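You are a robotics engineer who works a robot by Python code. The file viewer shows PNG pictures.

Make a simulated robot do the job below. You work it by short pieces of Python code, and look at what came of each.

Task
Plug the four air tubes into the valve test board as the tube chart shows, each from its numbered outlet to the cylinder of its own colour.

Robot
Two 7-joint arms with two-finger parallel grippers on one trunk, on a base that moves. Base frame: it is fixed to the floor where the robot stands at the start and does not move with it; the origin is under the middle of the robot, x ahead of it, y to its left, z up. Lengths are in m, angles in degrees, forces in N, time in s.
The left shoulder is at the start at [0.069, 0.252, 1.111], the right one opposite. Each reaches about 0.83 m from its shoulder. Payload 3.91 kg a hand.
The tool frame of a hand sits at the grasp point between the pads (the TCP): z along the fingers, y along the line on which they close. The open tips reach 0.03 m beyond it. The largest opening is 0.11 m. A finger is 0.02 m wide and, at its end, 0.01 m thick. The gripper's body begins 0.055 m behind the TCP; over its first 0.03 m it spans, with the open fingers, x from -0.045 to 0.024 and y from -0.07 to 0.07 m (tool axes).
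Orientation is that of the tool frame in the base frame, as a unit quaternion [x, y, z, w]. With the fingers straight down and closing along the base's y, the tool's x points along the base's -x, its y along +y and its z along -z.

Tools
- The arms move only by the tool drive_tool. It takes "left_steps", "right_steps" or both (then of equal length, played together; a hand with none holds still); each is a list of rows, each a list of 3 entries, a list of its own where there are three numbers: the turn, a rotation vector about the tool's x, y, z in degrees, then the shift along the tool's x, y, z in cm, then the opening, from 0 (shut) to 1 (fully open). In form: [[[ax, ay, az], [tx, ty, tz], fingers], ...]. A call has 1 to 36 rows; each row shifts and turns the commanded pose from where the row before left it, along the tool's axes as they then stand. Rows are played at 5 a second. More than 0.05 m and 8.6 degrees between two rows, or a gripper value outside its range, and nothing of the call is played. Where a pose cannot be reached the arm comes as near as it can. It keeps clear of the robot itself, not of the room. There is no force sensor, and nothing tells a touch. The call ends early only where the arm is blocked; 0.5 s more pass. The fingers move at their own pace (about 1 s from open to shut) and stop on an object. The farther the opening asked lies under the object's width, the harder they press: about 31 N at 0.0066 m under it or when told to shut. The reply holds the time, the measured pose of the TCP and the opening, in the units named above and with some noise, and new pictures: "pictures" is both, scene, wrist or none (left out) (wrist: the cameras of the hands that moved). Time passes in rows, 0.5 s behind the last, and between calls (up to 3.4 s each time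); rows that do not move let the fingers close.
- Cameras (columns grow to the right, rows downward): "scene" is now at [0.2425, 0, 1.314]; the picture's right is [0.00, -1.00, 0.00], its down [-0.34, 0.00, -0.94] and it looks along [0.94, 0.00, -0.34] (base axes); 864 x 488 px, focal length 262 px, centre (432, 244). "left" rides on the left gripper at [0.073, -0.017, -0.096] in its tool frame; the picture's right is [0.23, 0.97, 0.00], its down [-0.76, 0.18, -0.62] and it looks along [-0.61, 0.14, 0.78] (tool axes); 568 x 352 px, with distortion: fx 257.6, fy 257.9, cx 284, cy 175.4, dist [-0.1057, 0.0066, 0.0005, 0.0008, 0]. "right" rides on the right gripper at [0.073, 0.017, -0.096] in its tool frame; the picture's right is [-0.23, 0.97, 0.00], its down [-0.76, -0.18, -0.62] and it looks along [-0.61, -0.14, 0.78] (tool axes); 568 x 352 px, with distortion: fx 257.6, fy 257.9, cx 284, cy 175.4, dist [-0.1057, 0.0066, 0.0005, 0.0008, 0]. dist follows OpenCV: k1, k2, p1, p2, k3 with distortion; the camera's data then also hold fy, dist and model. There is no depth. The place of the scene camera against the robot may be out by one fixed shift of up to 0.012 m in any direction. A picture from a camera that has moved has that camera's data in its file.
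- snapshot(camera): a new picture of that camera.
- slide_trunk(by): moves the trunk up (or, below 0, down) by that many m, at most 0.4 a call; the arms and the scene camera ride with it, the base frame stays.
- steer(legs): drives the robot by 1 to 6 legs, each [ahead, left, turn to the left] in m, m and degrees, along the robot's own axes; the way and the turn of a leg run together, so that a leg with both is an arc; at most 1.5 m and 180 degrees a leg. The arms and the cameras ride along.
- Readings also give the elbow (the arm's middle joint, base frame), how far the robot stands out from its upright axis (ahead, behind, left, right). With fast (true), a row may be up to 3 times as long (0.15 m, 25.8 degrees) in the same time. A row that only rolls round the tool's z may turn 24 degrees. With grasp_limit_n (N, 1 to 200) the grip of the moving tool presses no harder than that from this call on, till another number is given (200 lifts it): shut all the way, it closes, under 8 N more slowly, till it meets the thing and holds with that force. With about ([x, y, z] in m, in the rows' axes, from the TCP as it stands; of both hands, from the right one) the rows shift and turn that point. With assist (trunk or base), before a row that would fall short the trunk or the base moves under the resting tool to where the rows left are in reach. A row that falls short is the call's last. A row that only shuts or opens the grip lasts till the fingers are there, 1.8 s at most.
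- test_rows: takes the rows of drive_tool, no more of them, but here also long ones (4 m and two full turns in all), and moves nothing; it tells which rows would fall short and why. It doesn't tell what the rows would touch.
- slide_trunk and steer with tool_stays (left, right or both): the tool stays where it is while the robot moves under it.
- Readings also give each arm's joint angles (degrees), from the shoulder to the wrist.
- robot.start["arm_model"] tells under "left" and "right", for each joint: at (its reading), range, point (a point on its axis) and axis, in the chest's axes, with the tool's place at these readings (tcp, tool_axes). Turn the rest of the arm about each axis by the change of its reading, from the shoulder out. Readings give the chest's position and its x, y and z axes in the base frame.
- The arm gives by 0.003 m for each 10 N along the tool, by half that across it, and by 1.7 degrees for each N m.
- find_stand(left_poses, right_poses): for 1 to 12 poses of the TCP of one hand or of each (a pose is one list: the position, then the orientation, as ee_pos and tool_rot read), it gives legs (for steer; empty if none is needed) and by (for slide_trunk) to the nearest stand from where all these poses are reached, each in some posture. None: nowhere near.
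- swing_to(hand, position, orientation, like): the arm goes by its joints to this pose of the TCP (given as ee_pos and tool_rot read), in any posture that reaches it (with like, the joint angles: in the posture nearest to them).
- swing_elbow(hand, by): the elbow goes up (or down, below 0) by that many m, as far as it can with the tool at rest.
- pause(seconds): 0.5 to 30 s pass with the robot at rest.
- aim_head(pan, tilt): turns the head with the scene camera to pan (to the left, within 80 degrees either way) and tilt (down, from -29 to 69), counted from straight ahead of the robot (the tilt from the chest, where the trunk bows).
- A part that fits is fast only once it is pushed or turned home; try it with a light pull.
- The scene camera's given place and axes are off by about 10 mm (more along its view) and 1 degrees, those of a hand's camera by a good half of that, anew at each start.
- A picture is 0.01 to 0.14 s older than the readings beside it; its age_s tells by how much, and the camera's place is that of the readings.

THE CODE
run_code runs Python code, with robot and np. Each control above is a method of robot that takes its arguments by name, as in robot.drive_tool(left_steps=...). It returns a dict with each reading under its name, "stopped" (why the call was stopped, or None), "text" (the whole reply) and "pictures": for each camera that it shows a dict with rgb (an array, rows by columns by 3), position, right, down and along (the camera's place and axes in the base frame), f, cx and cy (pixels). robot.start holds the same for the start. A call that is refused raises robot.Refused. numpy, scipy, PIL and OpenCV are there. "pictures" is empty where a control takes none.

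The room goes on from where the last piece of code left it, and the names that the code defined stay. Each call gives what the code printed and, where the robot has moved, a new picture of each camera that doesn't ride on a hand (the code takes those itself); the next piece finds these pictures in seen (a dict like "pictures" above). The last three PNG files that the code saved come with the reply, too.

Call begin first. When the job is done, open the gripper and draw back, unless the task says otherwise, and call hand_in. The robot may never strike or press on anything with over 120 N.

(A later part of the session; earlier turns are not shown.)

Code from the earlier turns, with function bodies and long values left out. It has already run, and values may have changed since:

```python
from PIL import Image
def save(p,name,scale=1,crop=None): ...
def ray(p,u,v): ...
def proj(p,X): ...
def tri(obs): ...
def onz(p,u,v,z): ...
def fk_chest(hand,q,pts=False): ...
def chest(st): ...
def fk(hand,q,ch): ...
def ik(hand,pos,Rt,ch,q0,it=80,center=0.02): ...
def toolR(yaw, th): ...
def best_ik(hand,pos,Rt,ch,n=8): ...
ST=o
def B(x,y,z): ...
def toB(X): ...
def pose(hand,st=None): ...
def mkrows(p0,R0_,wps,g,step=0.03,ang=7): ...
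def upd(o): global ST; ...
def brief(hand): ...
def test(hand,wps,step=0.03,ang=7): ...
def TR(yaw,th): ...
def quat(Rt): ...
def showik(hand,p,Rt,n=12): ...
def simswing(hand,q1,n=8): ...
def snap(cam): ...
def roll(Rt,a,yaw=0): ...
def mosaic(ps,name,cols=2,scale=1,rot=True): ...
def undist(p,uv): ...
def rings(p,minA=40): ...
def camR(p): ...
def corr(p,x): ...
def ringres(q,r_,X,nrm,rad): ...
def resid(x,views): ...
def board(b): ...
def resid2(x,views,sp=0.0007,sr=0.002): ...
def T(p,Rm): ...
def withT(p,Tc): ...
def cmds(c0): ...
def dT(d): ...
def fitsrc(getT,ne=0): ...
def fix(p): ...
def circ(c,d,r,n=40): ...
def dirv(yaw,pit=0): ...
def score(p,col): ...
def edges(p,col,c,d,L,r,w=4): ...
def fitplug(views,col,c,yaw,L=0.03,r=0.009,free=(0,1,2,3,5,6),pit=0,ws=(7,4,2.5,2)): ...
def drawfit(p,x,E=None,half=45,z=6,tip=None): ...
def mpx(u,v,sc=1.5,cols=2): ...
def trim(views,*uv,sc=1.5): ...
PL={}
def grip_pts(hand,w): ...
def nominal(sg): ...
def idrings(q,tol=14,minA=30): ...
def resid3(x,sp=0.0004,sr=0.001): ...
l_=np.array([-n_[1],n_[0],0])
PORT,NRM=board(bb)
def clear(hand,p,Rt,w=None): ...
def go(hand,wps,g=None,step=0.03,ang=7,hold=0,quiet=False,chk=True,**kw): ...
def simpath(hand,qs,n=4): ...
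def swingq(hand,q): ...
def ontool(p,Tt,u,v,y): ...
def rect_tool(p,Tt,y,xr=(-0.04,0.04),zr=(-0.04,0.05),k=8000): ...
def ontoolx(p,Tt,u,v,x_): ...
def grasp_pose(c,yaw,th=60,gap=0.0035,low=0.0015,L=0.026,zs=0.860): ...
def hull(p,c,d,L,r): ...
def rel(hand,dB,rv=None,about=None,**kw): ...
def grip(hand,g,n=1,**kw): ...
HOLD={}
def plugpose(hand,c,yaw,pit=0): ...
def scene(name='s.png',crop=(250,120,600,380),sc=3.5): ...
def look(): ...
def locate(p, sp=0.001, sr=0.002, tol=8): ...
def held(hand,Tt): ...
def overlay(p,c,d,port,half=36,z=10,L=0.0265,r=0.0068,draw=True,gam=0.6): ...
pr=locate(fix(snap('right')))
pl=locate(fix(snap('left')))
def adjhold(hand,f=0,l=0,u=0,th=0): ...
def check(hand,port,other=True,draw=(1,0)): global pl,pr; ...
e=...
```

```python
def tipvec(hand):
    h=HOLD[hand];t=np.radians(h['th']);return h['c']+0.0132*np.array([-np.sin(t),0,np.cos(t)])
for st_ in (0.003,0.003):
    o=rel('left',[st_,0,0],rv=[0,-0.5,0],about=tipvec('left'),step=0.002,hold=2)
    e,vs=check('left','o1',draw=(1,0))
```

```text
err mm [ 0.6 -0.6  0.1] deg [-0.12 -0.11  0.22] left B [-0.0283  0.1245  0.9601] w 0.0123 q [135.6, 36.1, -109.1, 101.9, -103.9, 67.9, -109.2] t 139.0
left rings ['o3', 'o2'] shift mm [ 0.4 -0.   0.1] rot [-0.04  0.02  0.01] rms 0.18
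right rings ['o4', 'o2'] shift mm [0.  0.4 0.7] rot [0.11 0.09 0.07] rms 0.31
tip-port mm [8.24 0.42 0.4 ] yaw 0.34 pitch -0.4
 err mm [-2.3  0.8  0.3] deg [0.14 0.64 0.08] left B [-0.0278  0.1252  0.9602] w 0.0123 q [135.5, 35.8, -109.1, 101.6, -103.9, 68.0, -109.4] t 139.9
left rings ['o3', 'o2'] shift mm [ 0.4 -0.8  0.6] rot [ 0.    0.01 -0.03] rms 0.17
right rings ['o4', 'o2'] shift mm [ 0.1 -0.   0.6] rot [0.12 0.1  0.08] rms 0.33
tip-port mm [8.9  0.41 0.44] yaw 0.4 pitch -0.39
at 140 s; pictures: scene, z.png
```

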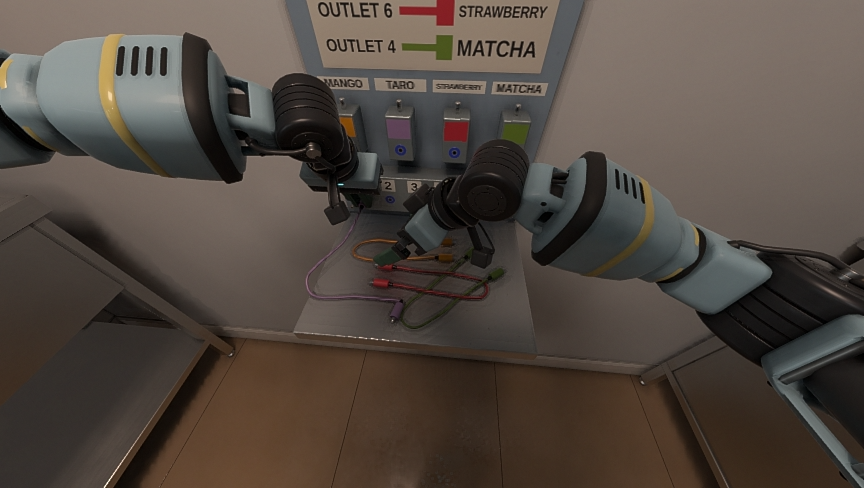

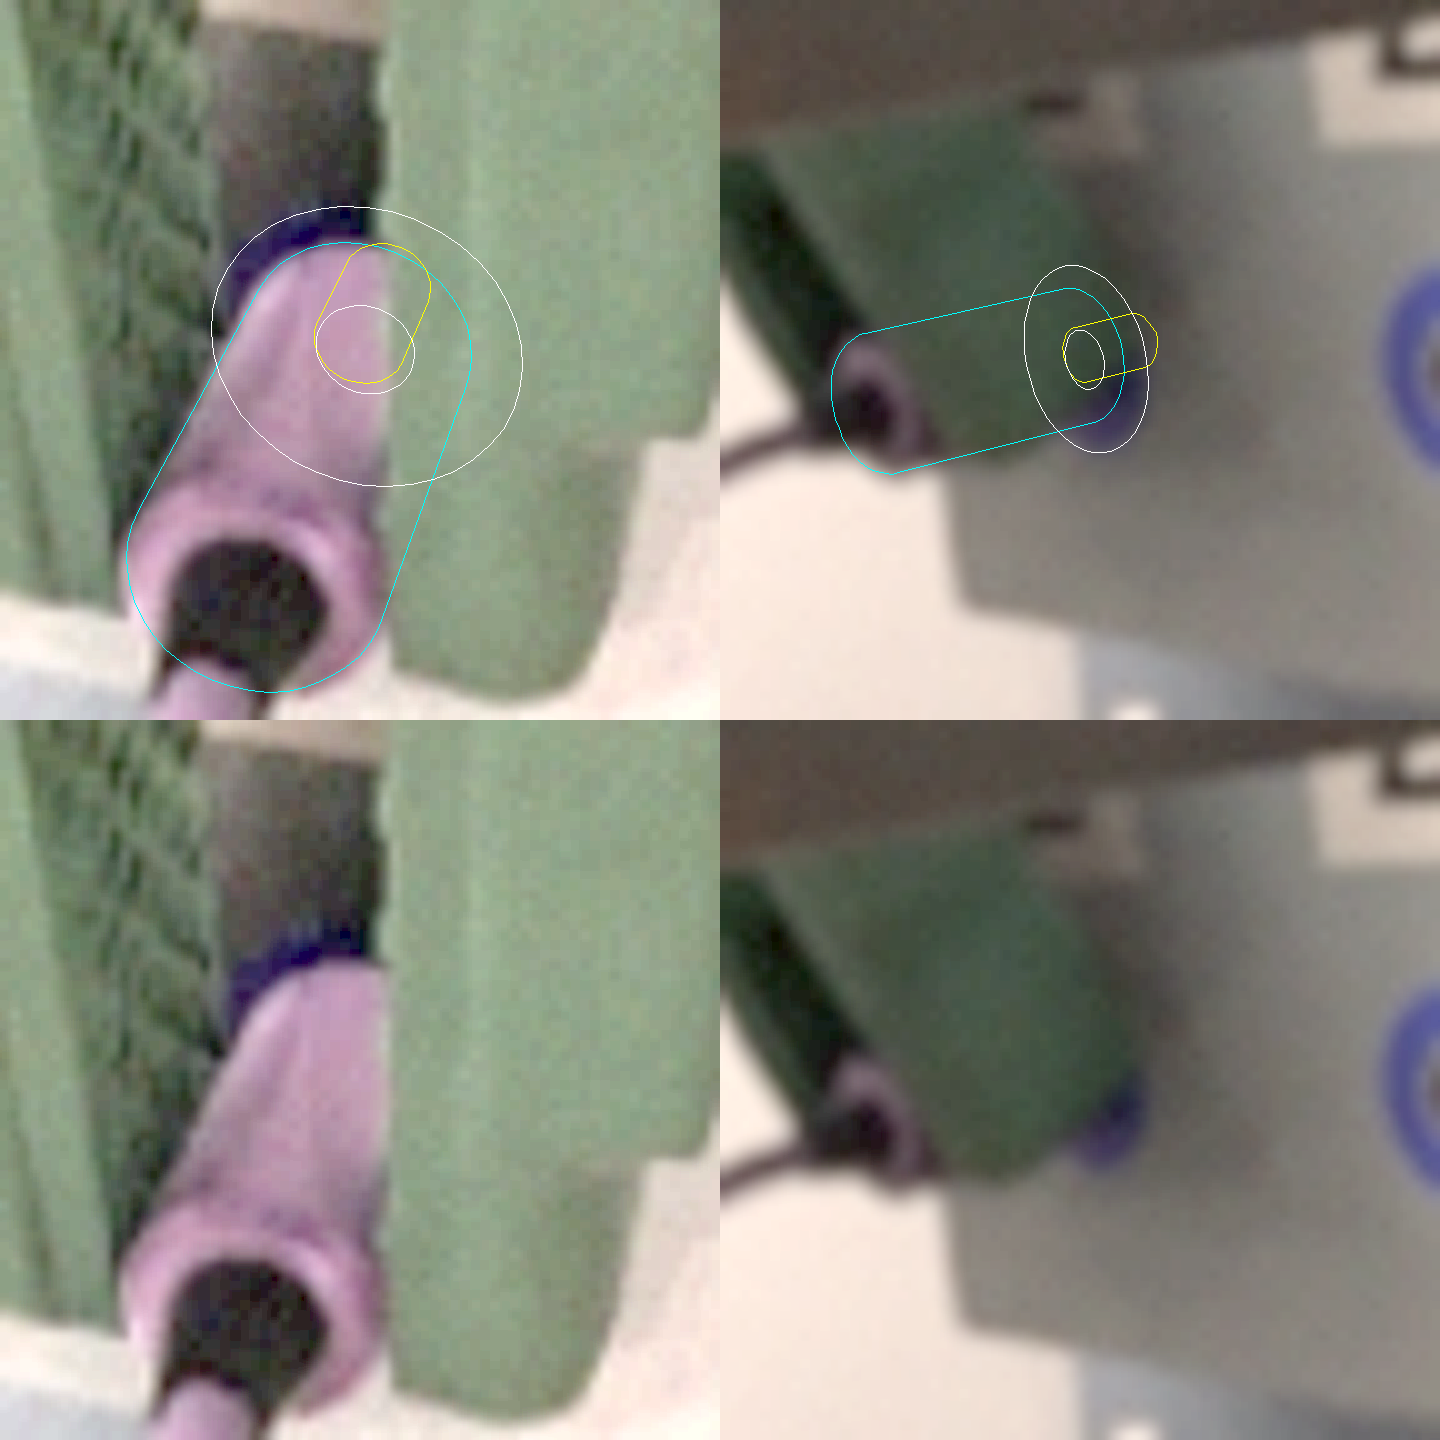

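```python
o=rel('left',[0.002,0,0],step=0.002,hold=2);e,vs=check('left','o1',other=False)
o=rel('left',[-0.0075,0,0],rv=[0,1.0,0],about=tipvec('left'),step=0.003,hold=2);e,vs=check('left','o1',other=False)
o=rel('left',[-0.003,0,0],step=0.002,hold=2);e,vs=check('left','o1')
```

```text
err mm [-1.9 -0.   0.1] deg [ 0.    0.14 -0.12] left B [-0.0277  0.1252  0.9603] w 0.0123 q [135.4, 35.7, -109.0, 101.3, -103.6, 68.1, -109.7] t 140.8
left rings ['o3', 'o2'] shift mm [ 0.4 -0.5 -0.1] rot [-0.02  0.01 -0.03] rms 0.16
tip-port mm [9.02 0.37 0.35] yaw 0.32 pitch -0.58
 err mm [ 6.8 -0.  -0.8] deg [ 0.62 -1.4   0.18] left B [-0.0279  0.1252  0.96  ] w 0.0123 q [135.6, 36.0, -109.0, 102.2, -104.5, 68.2, -108.8] t 141.9
left rings ['o3', 'o2'] shift mm [ 0.1 -0.4  0.6] rot [ 0.01  0.02 -0.02] rms 0.17
tip-port mm [8.91 0.41 0.42] yaw 0.46 pitch -0.08
 err mm [ 2.9 -0.1 -0.1] deg [-0.09 -0.13 -0.03] left B [-0.028   0.1251  0.9599] w 0.0123 q [135.6, 36.1, -109.0, 102.6, -104.9, 68.2, -108.3] t 142.8
left rings ['o3', 'o2'] shift mm [-0.2 -0.5  0.4] rot [ 0.02  0.01 -0.04] rms 0.16
right rings ['o4', 'o2'] shift mm [ 0.5 -0.7  0.9] rot [0.16 0.07 0.11] rms 0.32
tip-port mm [8.97 0.41 0.41] yaw 0.47 pitch 0.06
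at 143 s; pictures: scene, z.png
```

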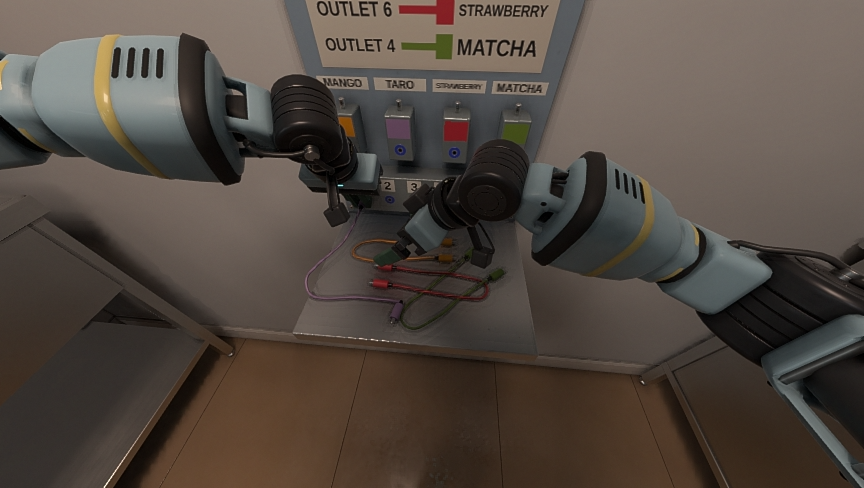

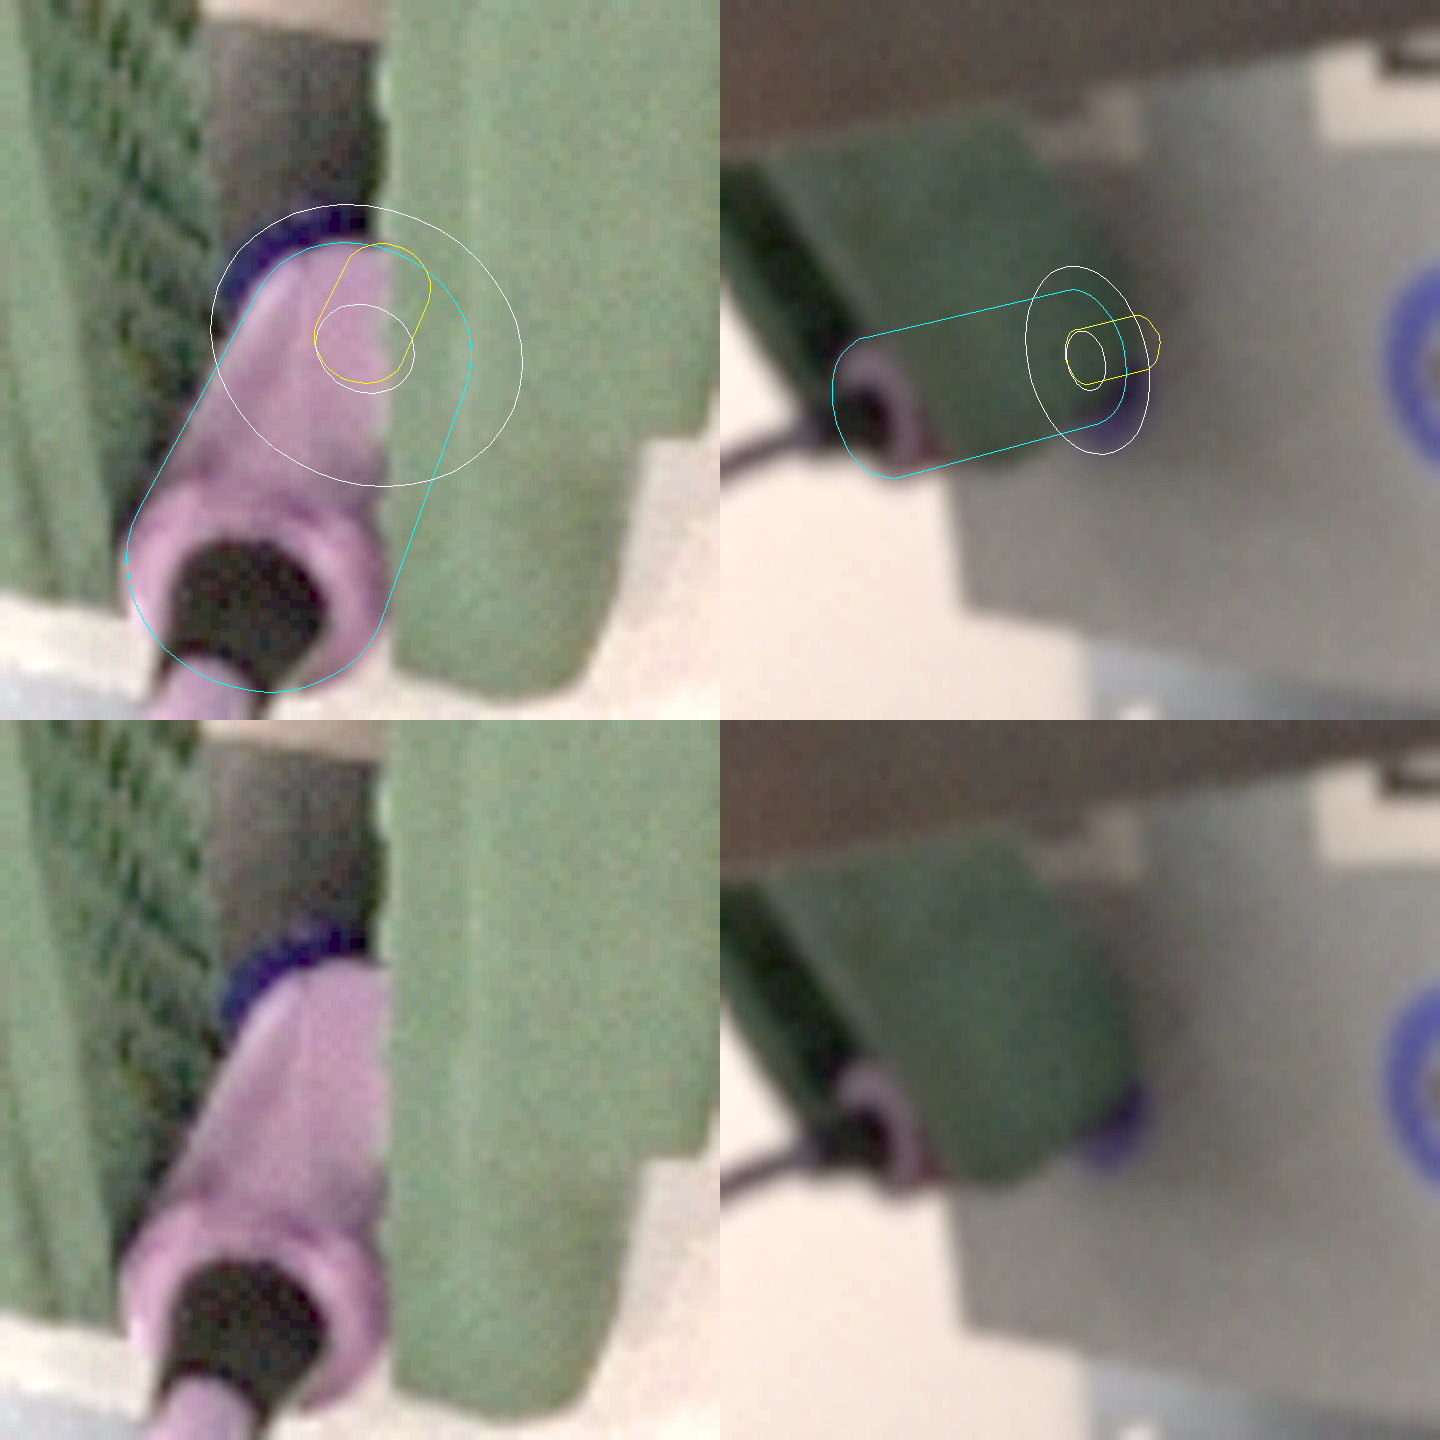

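```python
o=rel('left',[0.0025,0,0],step=0.003,hold=1)
o=grip('left',0.3,2)
o=rel('left',[-0.018,0,0.035],step=0.01,hold=2)
pl=locate(fix(snap('left')));pr=locate(fix(snap('right')))
c=PORT['o1']-NRM*0.01325
Image.fromarray(np.vstack([np.hstack([overlay(q,c,NRM,'o1',draw=dr) for q in (pl,pr)]) for dr in (1,0)])).save('z.png')
```

```text
err mm [-2.5  0.1  0.1] deg [-0.02  0.11  0.  ] left B [-0.028   0.1252  0.96  ] w 0.0123 q [136.3, 35.9, -110.0, 102.3, -104.2, 67.5, -108.5] t 143.3
left B [-0.0278  0.1244  0.9626] w 0.0326 q [136.3, 36.1, -109.9, 102.4, -104.0, 67.1, -108.9] t 144.1
 err mm [-0.5 -0.4 -3. ] deg [0. 0. 0.] left B [-0.0463  0.1239  0.9946] w 0.0326 q [139.8, 37.6, -107.8, 106.1, -101.2, 70.9, -108.3] t 145.4
left rings ['o3', 'o2'] shift mm [ 0.1 -0.1  0.7] rot [-0.01  0.    0.01] rms 0.14
right rings ['o4', 'o2'] shift mm [-0.   1.2 -0.4] rot [0.08 0.08 0.1 ] rms 0.32
at 145 s; pictures: scene, z.png
```

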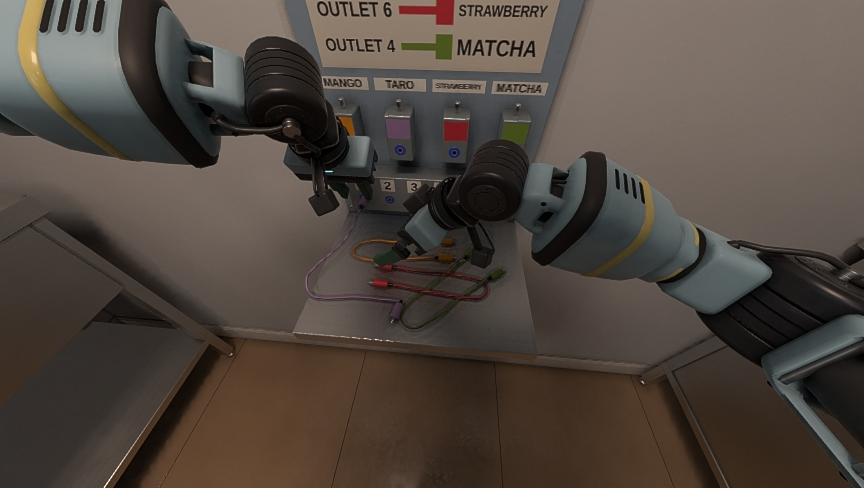

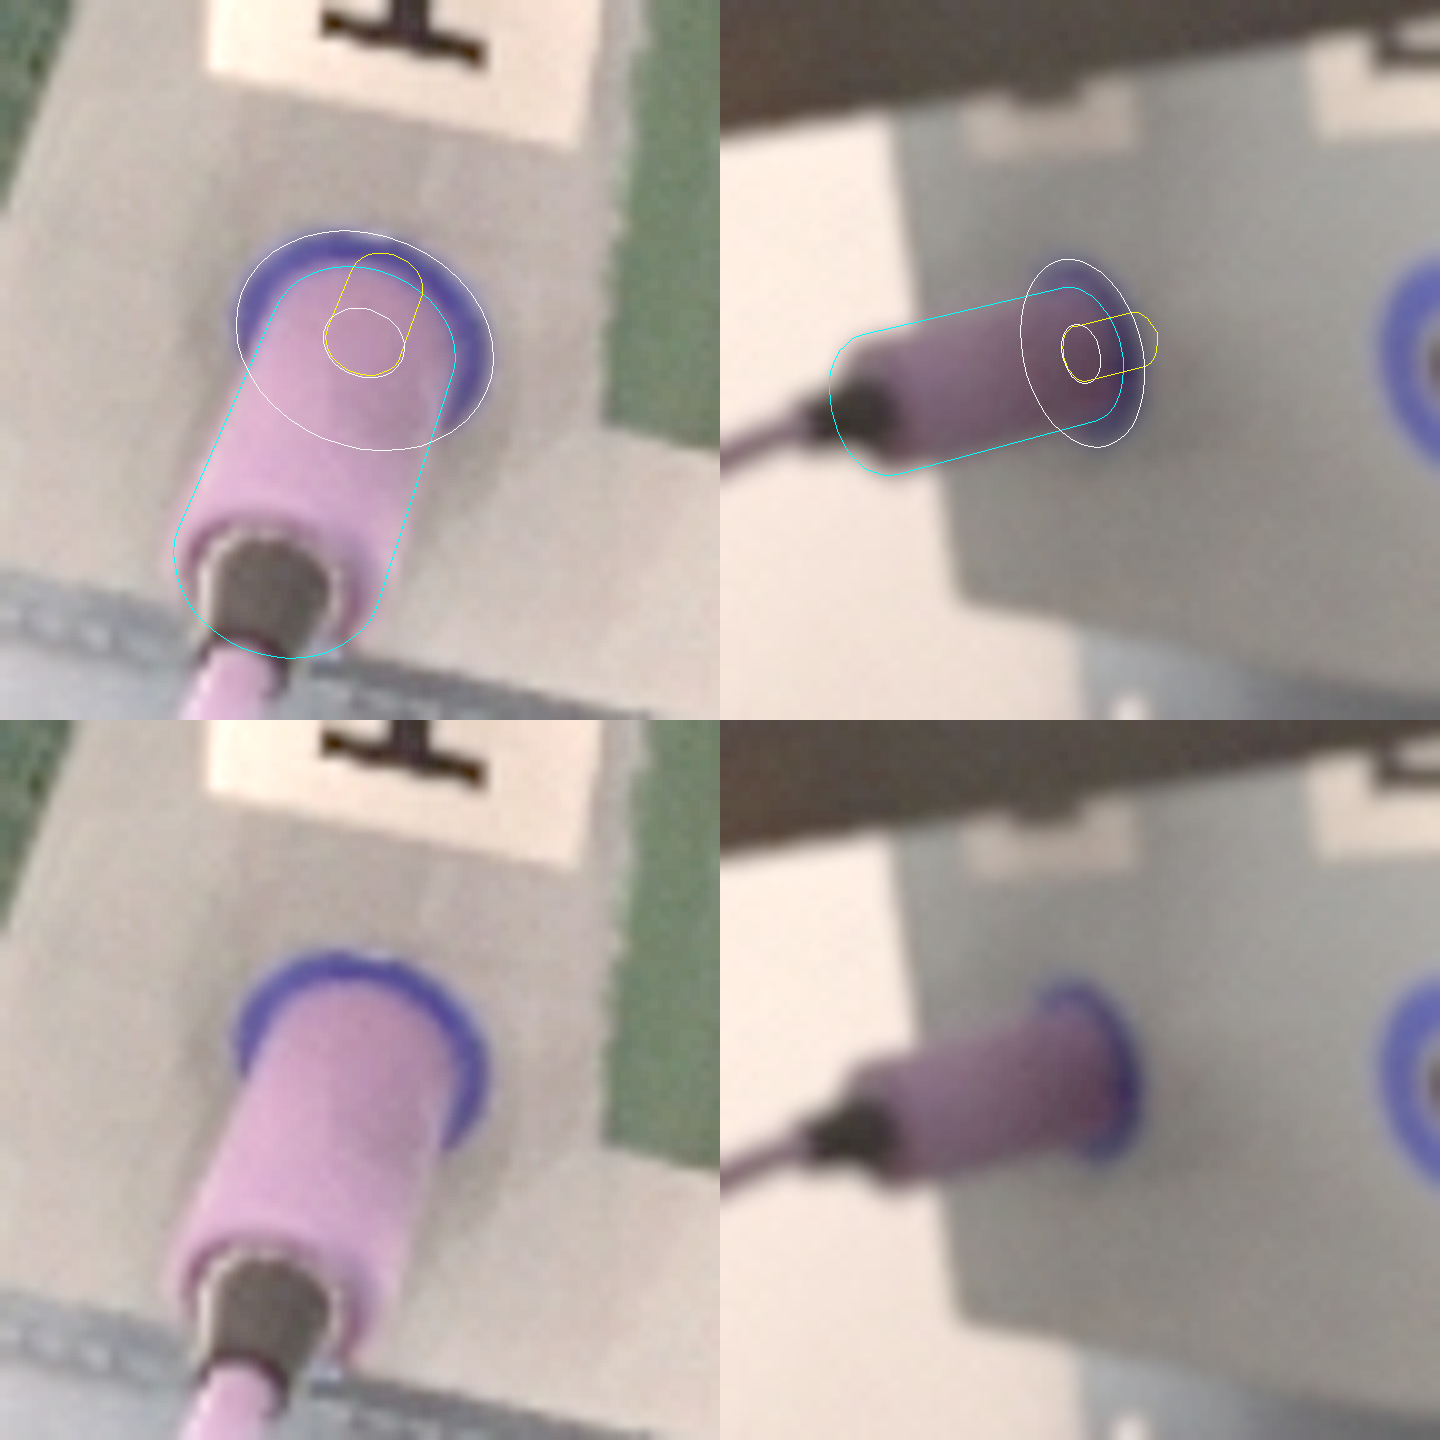

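```python
o=go('right',[(B(-0.12,-0.06,1.02),TR(68,50)),(B(-0.16,-0.36,1.08),TR(60,55))])
o=go('left',[(B(-0.11,0.16,1.08),TR(0,62)),(B(-0.15,0.29,1.1),TR(-20,55))])
qg,e,m,_=ik('left',B(-0.17,0.2,1.08),TR(-35,62),chest(ST),[119,70,-66,125,97,-80,17]);print(qg,e,m)
qs=[ST['left_joint angles'],[110,95,-62,114,-60,45,-110],[100,102,-50,112,30,-20,-40],qg]
simpath('left',qs)
```

```text
 err mm [-1.9  1.  -0.8] deg [0.07 0.27 0.11] right B [-0.1619 -0.359   1.0792] w 0.1098 q [105.5, 74.4, -52.2, 114.2, 109.2, -81.2, -18.6] t 148.9
 err mm [-0.9 -0.2 -0.9] deg [ 0.18 -0.28 -0.03] left B [-0.1509  0.2898  1.0991] w 0.0326 q [151.2, 78.0, -96.8, 124.2, -87.2, 75.5, -151.2] t 151.1
[122.802   65.063  -66.4978 126.4613  94.2301 -85.8359  28.5233] 1.7131683698481057e-16 17.538741386320694
0.0 tcp [-0.1508  0.2891  1.1001] wrist [-0.2538  0.326   1.2554] elbow [-0.4658  0.5285  1.1591]
0.25 tcp [-0.1466  0.2913  1.0982] wrist [-0.2492  0.3611  1.2422] elbow [-0.482   0.535   1.1384]
0.5 tcp [-0.1415  0.3049  1.1048] wrist [-0.2503  0.3976  1.23  ] elbow [-0.5032  0.5399  1.1251]
0.75 tcp [-0.136   0.3292  1.1181] wrist [-0.2568  0.4335  1.2212] elbow [-0.5271  0.5429  1.1202]
1.0 tcp [-0.131   0.3618  1.1371] wrist [-0.2675  0.4666  1.2178] elbow [-0.5512  0.5438  1.1241]
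0.0 tcp [-0.131   0.3618  1.1371] wrist [-0.2675  0.4666  1.2178] elbow [-0.5512  0.5438  1.1241]
0.25 tcp [-0.1269  0.3586  1.209 ] wrist [-0.2755  0.4762  1.2233] elbow [-0.561   0.5436  1.1276]
0.5 tcp [-0.1208  0.3955  1.2689] wrist [-0.2837  0.485   1.2296] elbow [-0.5706  0.543   1.132 ]
0.75 tcp [-0.1149  0.4567  1.2955] wrist [-0.2919  0.4929  1.2367] elbow [-0.5799  0.542   1.1372]
1.0 tcp [-0.1145  0.5177  1.2811] wrist [-0.3001  0.4997  1.2446] elbow [-0.5887  0.5406  1.1432]
0.0 tcp [-0.1145  0.5177  1.2811] wrist [-0.3001  0.4997  1.2446] elbow [-0.5887  0.5406  1.1432]
0.25 tcp [-0.0777  0.4584  1.2255] wrist [-0.2671  0.4466  1.2347] elbow [-0.5388  0.5434  1.125 ]
0.5 tcp [-0.0682  0.3682  1.1671] wrist [-0.2452  0.3848  1.2343] elbow [-0.4865  0.5371  1.117 ]
0.75 tcp [-0.1004  0.2715  1.1163] wrist [-0.2369  0.3183  1.24  ] elbow [-0.4349  0.522   1.1197]
1.0 tcp [-0.17  0.2   1.08] wrist [-0.2431  0.2512  1.2477] elbow [-0.3871  0.4986  1.1325]
at 151 s; pictures: scene
```

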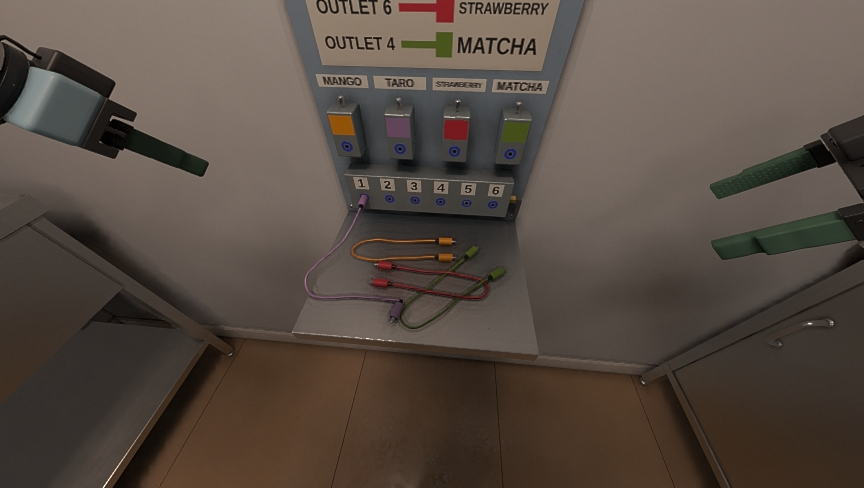

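```python
for q in qs[1:]: swingq('left',q)
ZP=0.8673;LP=0.0265;RP=0.0068
def hover(hand,col,c,yaw,th=60,g=0.3,via=(),up=0.035):
    gp=grasp_pose(c,yaw,th=th,L=LP);a=(gp[0]+[0,0,up],gp[1]);print('clear',clear(hand,*a,g*0.11),clear(hand,*gp,g*0.11))
    go(hand,list(via)+[(gp[0]+[0,0,up+0.04],gp[1]),a],g=g,hold=3)
    return refit(hand,col,c,yaw)
def refit(hand,col,c,yaw,free=(0,1,3)):
    p=fix(snap(hand));c=np.r_[c[:2],ZP];x,res,E=fitplug([p],col,c,yaw,LP,RP,free=free);print('plug',toB(x[:3]),'yaw',round(x[3],1),'res',round(res,2),len(E[0]))
    im=Image.fromarray(np.ascontiguousarray((255*(p['rgb'][::-1,::-1]/255.)**0.8).astype(np.uint8))).resize((1136,704),Image.LANCZOS);z=Image.fromarray(drawfit(p,x,E[0],44,8))
    m=Image.new('RGB',(1840,704));m.paste(im,(0,0));m.paste(z,(1136,0));m.save('l.png')
    return x,p
x,p=hover('left','g',PL['g2'][:3],PL['g2'][3],via=[(B(-0.14,0.0,1.06),TR(-45,60))])
```

```text
None left B [-0.131   0.3618  1.141 ] w 0.0326 q [126.7, 94.8, -80.1, 114.5, -61.9, 44.6, -109.7] t 153.7
None left B [-0.1183  0.5182  1.3   ] w 0.0326 q [103.3, 101.3, -53.6, 112.0, 29.6, -20.3, -40.6] t 156.7
None left B [-0.1714  0.2009  1.1048] w 0.0326 q [122.9, 64.5, -64.6, 126.0, 94.9, -87.2, 28.5] t 159.1
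clear (56, 36) (56, 1)
 err mm [ 0.4  0.4 -1. ] deg [ 0.02 -0.05  0.6 ] left B [-0.1185 -0.1265  0.9265] w 0.0326 q [111.5, 12.8, -84.6, 99.5, 65.9, -70.2, 36.8] t 162.8
plug [-0.1125 -0.1359  0.8673] yaw -52.1 res 0.38 70
at 163 s; pictures: scene, l.png
```

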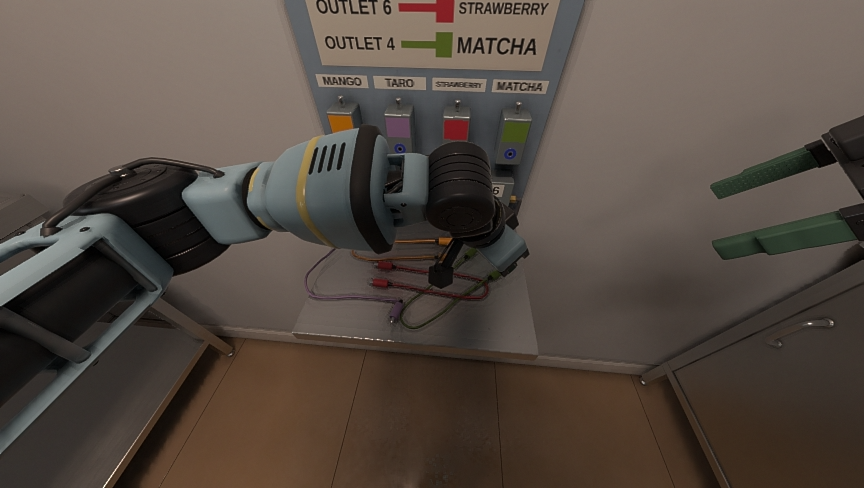

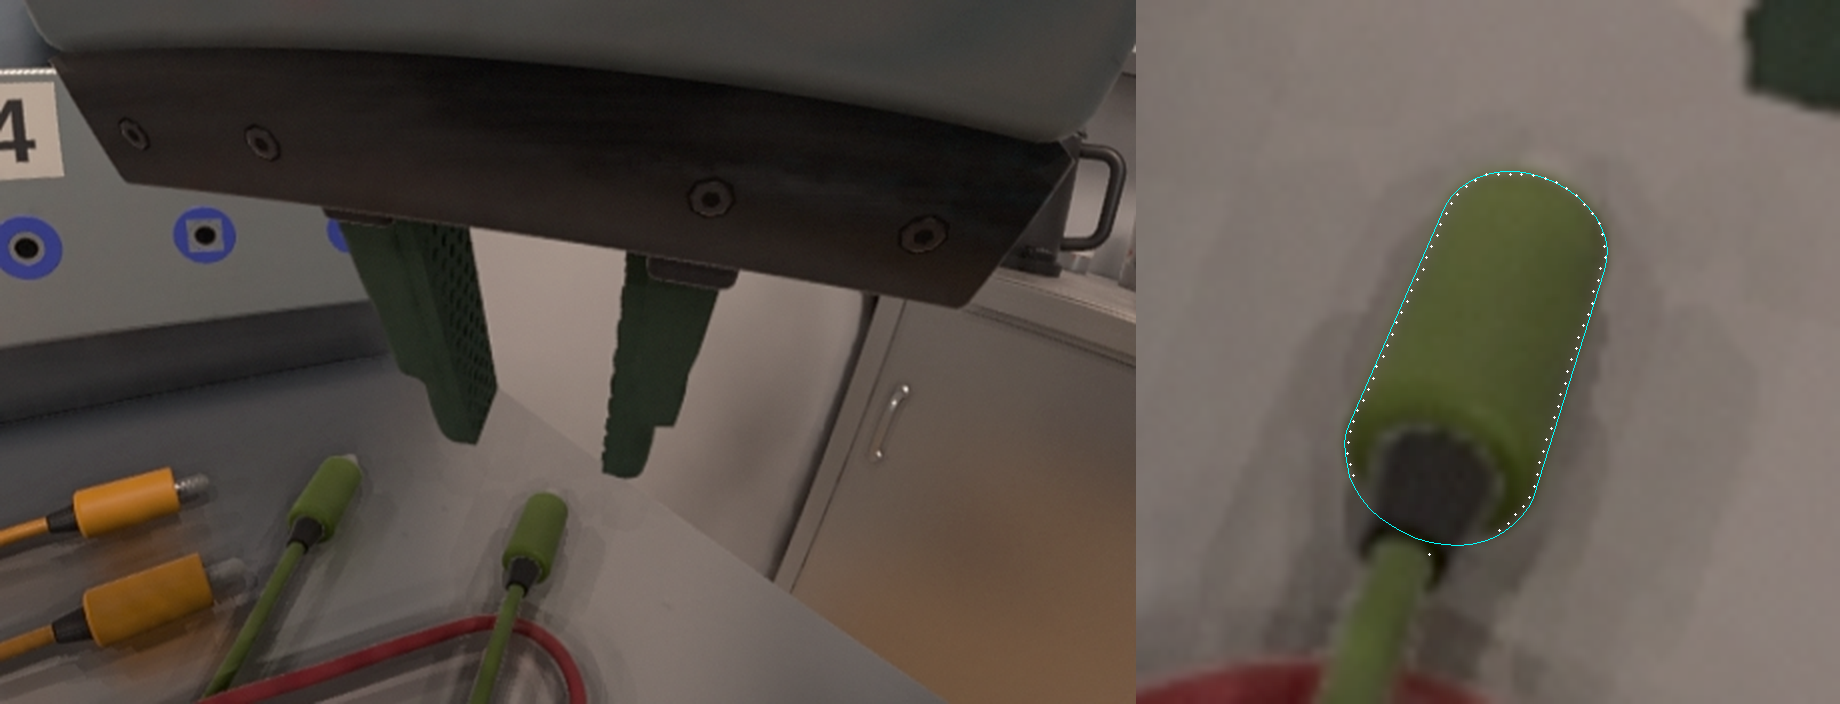

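```python
def relT(hand,Tnow,p1,R1,**kw):
    # move by the difference between a better estimate of the present pose and the goal
    p,Rt=pose(hand);W=R1@Tnow[:3,:3].T;return go(hand,[(p+(p1-Tnow[:3,3]),W@Rt)],**kw)
def descend(hand,col,x,th=60,low=0.0015):
    gp=grasp_pose(x[:3],x[3],th=th,L=LP,low=low)
    go(hand,[(gp[0]+[0,0,0.004],gp[1])],step=0.01,hold=2)
    x,p=refit(hand,col,x[:3],x[3]);gp=grasp_pose(x[:3],x[3],th=th,L=LP,low=low)
    relT(hand,p['T'],*gp,step=0.004,hold=2)
    x,p=refit(hand,col,x[:3],x[3]);ci=(np.linalg.inv(p['T'])@np.r_[x[:3],1])[:3];print('in tool',ci,'wanted',gp[1].T@(x[:3]-gp[0]))
    ci[1]=0.0004 if hand=='left' else 0;HOLD[hand]=dict(c=ci,th=th);return x
x=descend('left','g',x);o=grip('left',0,2)
o=rel('left',[0,0,0.03],step=0.01,hold=2)
pl=fix(snap('left'));c,d=held('left',pl['T']);Image.fromarray(overlay(pl,c,d,None)).save('z.png')
```

```text
err mm [-0.7 -0.2  1.3] deg [-0.03 -0.06 -0.41] left B [-0.1218 -0.1251  0.8978] w 0.0326 q [108.6, 13.5, -86.3, 99.8, 62.7, -68.1, 36.7] t 164.1
plug [-0.1123 -0.1362  0.8673] yaw -52.3 res 0.34 70
 err mm [ 1.8 -0.6 -2.7] deg [-0.14  0.09 -0.3 ] left B [-0.1203 -0.1261  0.89  ] w 0.0326 q [108.0, 13.3, -86.6, 99.5, 62.2, -67.8, 36.7] t 165.0
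plug [-0.1136 -0.1347  0.8673] yaw -52.1 res 0.48 70
in tool [ 0.0017 -0.0003  0.0264] wanted [ 0.0023 -0.0002  0.0277]
left B [-0.1204 -0.126   0.8902] w 0.0125 q [108.0, 13.3, -86.6, 99.6, 61.9, -68.0, 37.3] t 166.0
 err mm [-0.5  0.9  2.1] deg [0. 0. 0.] left B [-0.1209 -0.1251  0.9223] w 0.0125 q [111.0, 13.3, -85.0, 100.2, 65.2, -69.9, 37.2] t 167.3
at 167 s; pictures: scene, l.png, z.png
```

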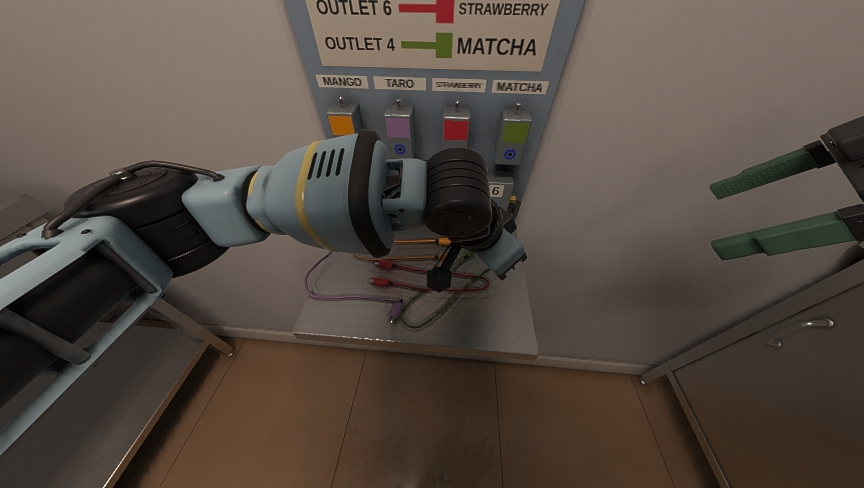

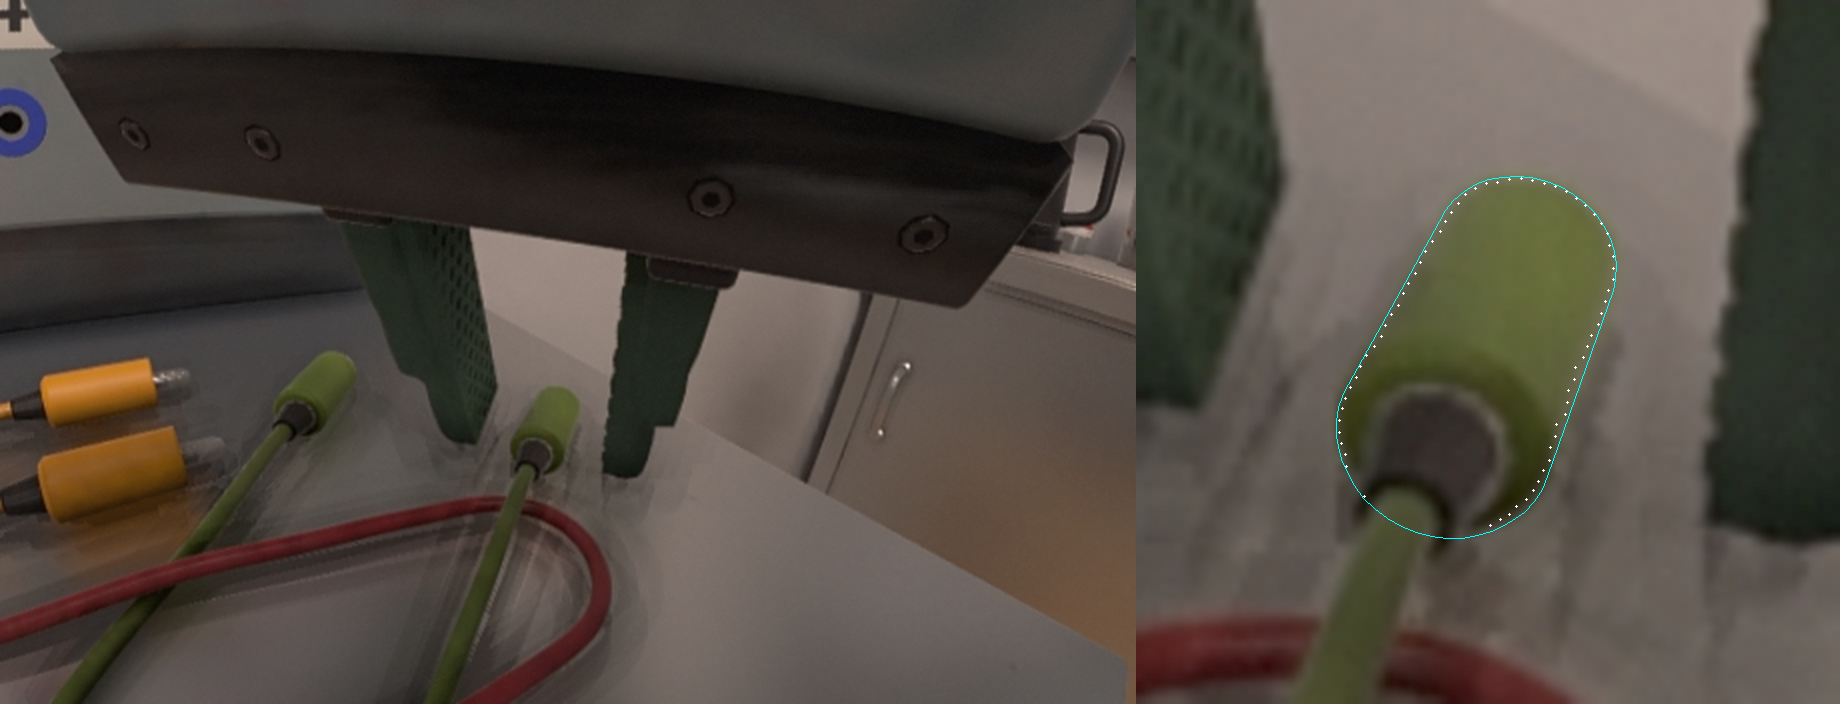

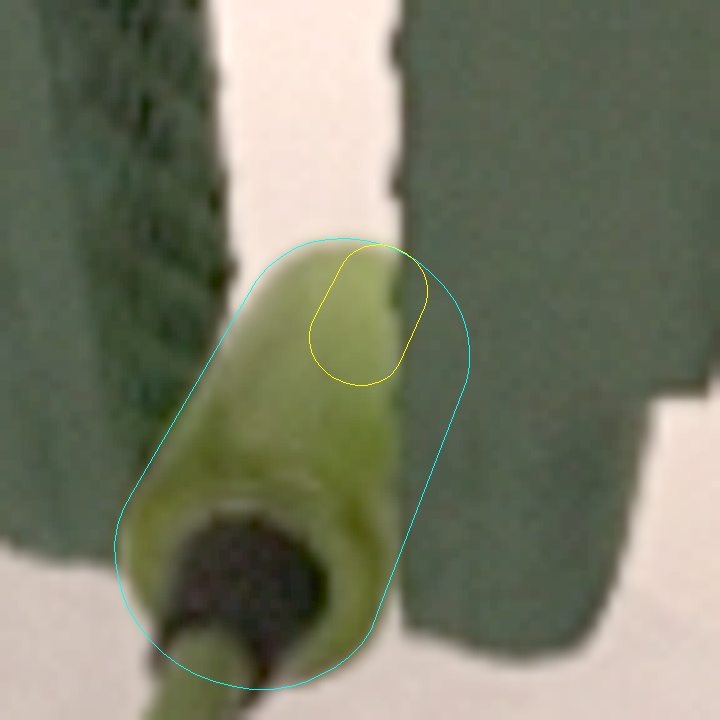

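```python
o=go('right',[(B(-0.2,-0.30,1.0),TR(72,48))])
o=go('left',[plugpose('left',B(-0.13,-0.10,0.97),-52),plugpose('left',B(-0.17,-0.05,1.04),-52)],step=0.01,hold=2);o=upd(robot.pause(seconds=1.0));pr=look()
```

```text
err mm [-0.8  0.8  0.1] deg [ 0.1  -0.03  0.05] right B [-0.2008 -0.2992  1.0001] w 0.1098 q [94.5, 78.8, -58.0, 126.1, 110.7, -61.8, -29.8] t 168.6
 err mm [-1.3 -1.7 -0.4] deg [-0.03 -0.03 -0.07] left B [-0.1789 -0.0427  1.0633] w 0.0125 q [123.0, 26.3, -72.2, 118.0, 82.8, -82.7, 40.9] t 173.0
at 174 s; pictures: scene, r.png, s.png
```

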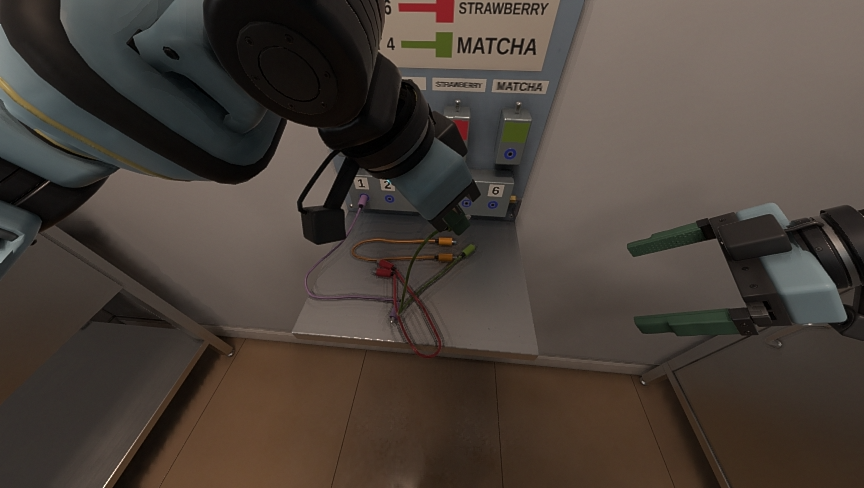

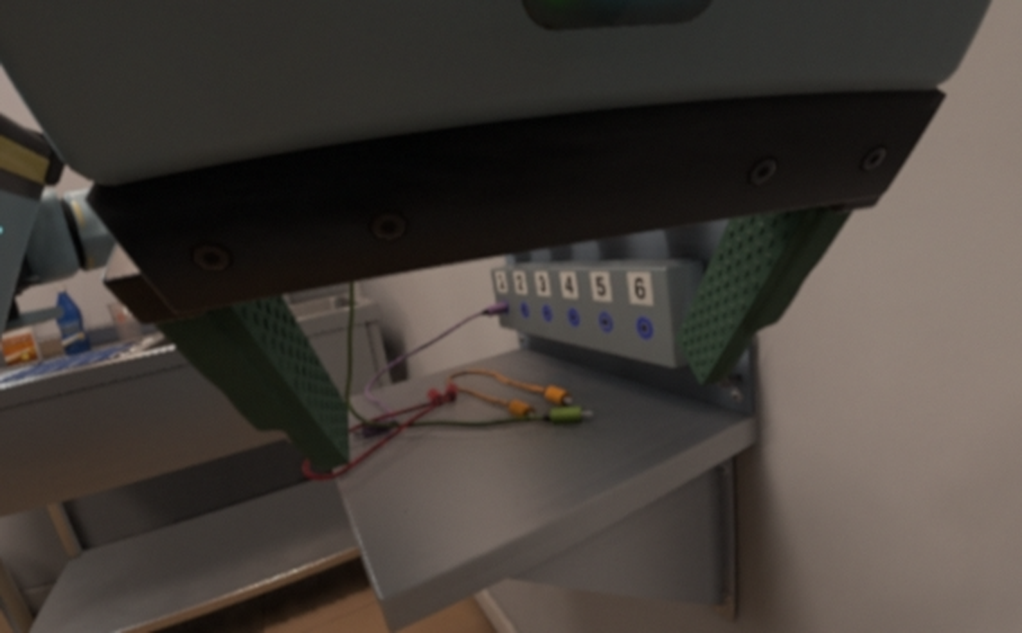

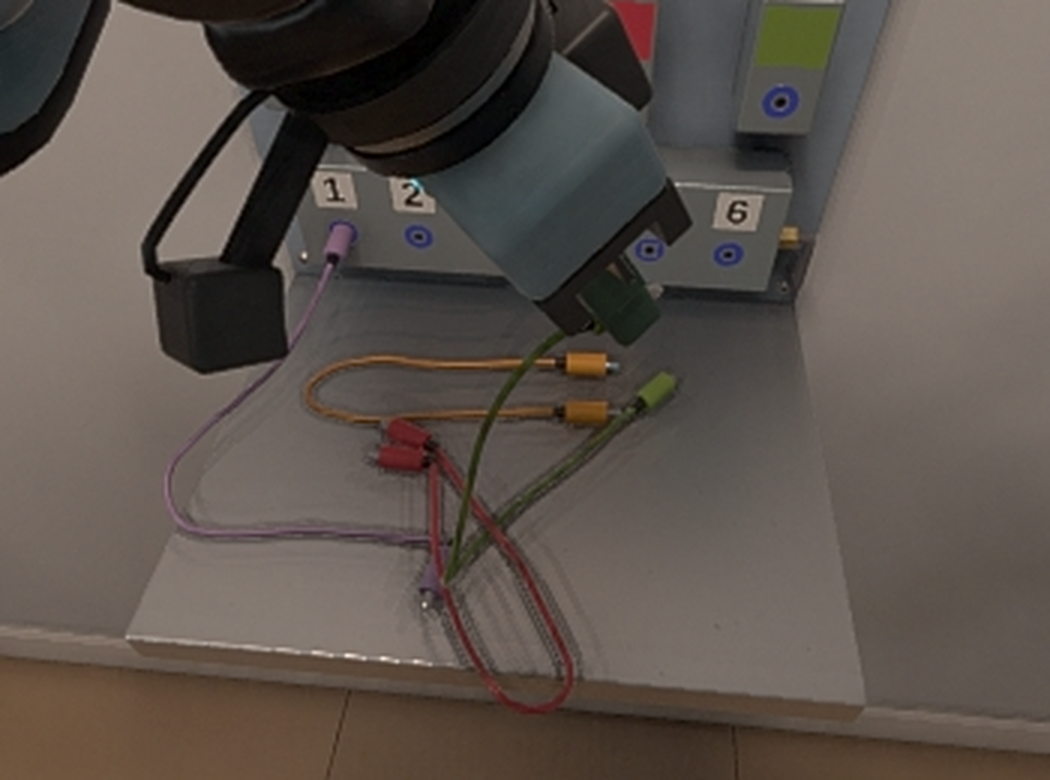

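```python
o=go('left',[plugpose('left',B(-0.13,-0.10,1.0),-52),plugpose('left',B(-0.09,-0.15,0.95),-52)],step=0.008,hold=2);o=upd(robot.pause(seconds=2.0));pr=look();pl=fix(snap('left'));mosaic([pl],'l.png',1,1.6)
```

```text
err mm [ 1.   2.  -0.4] deg [-0.03 -0.03 -0.07] left B [-0.0966 -0.139   0.9733] w 0.0125 q [114.7, 9.7, -81.2, 93.0, 70.7, -72.6, 32.4] t 178.7
at 181 s; pictures: scene, r.png, s.png, l.png
```

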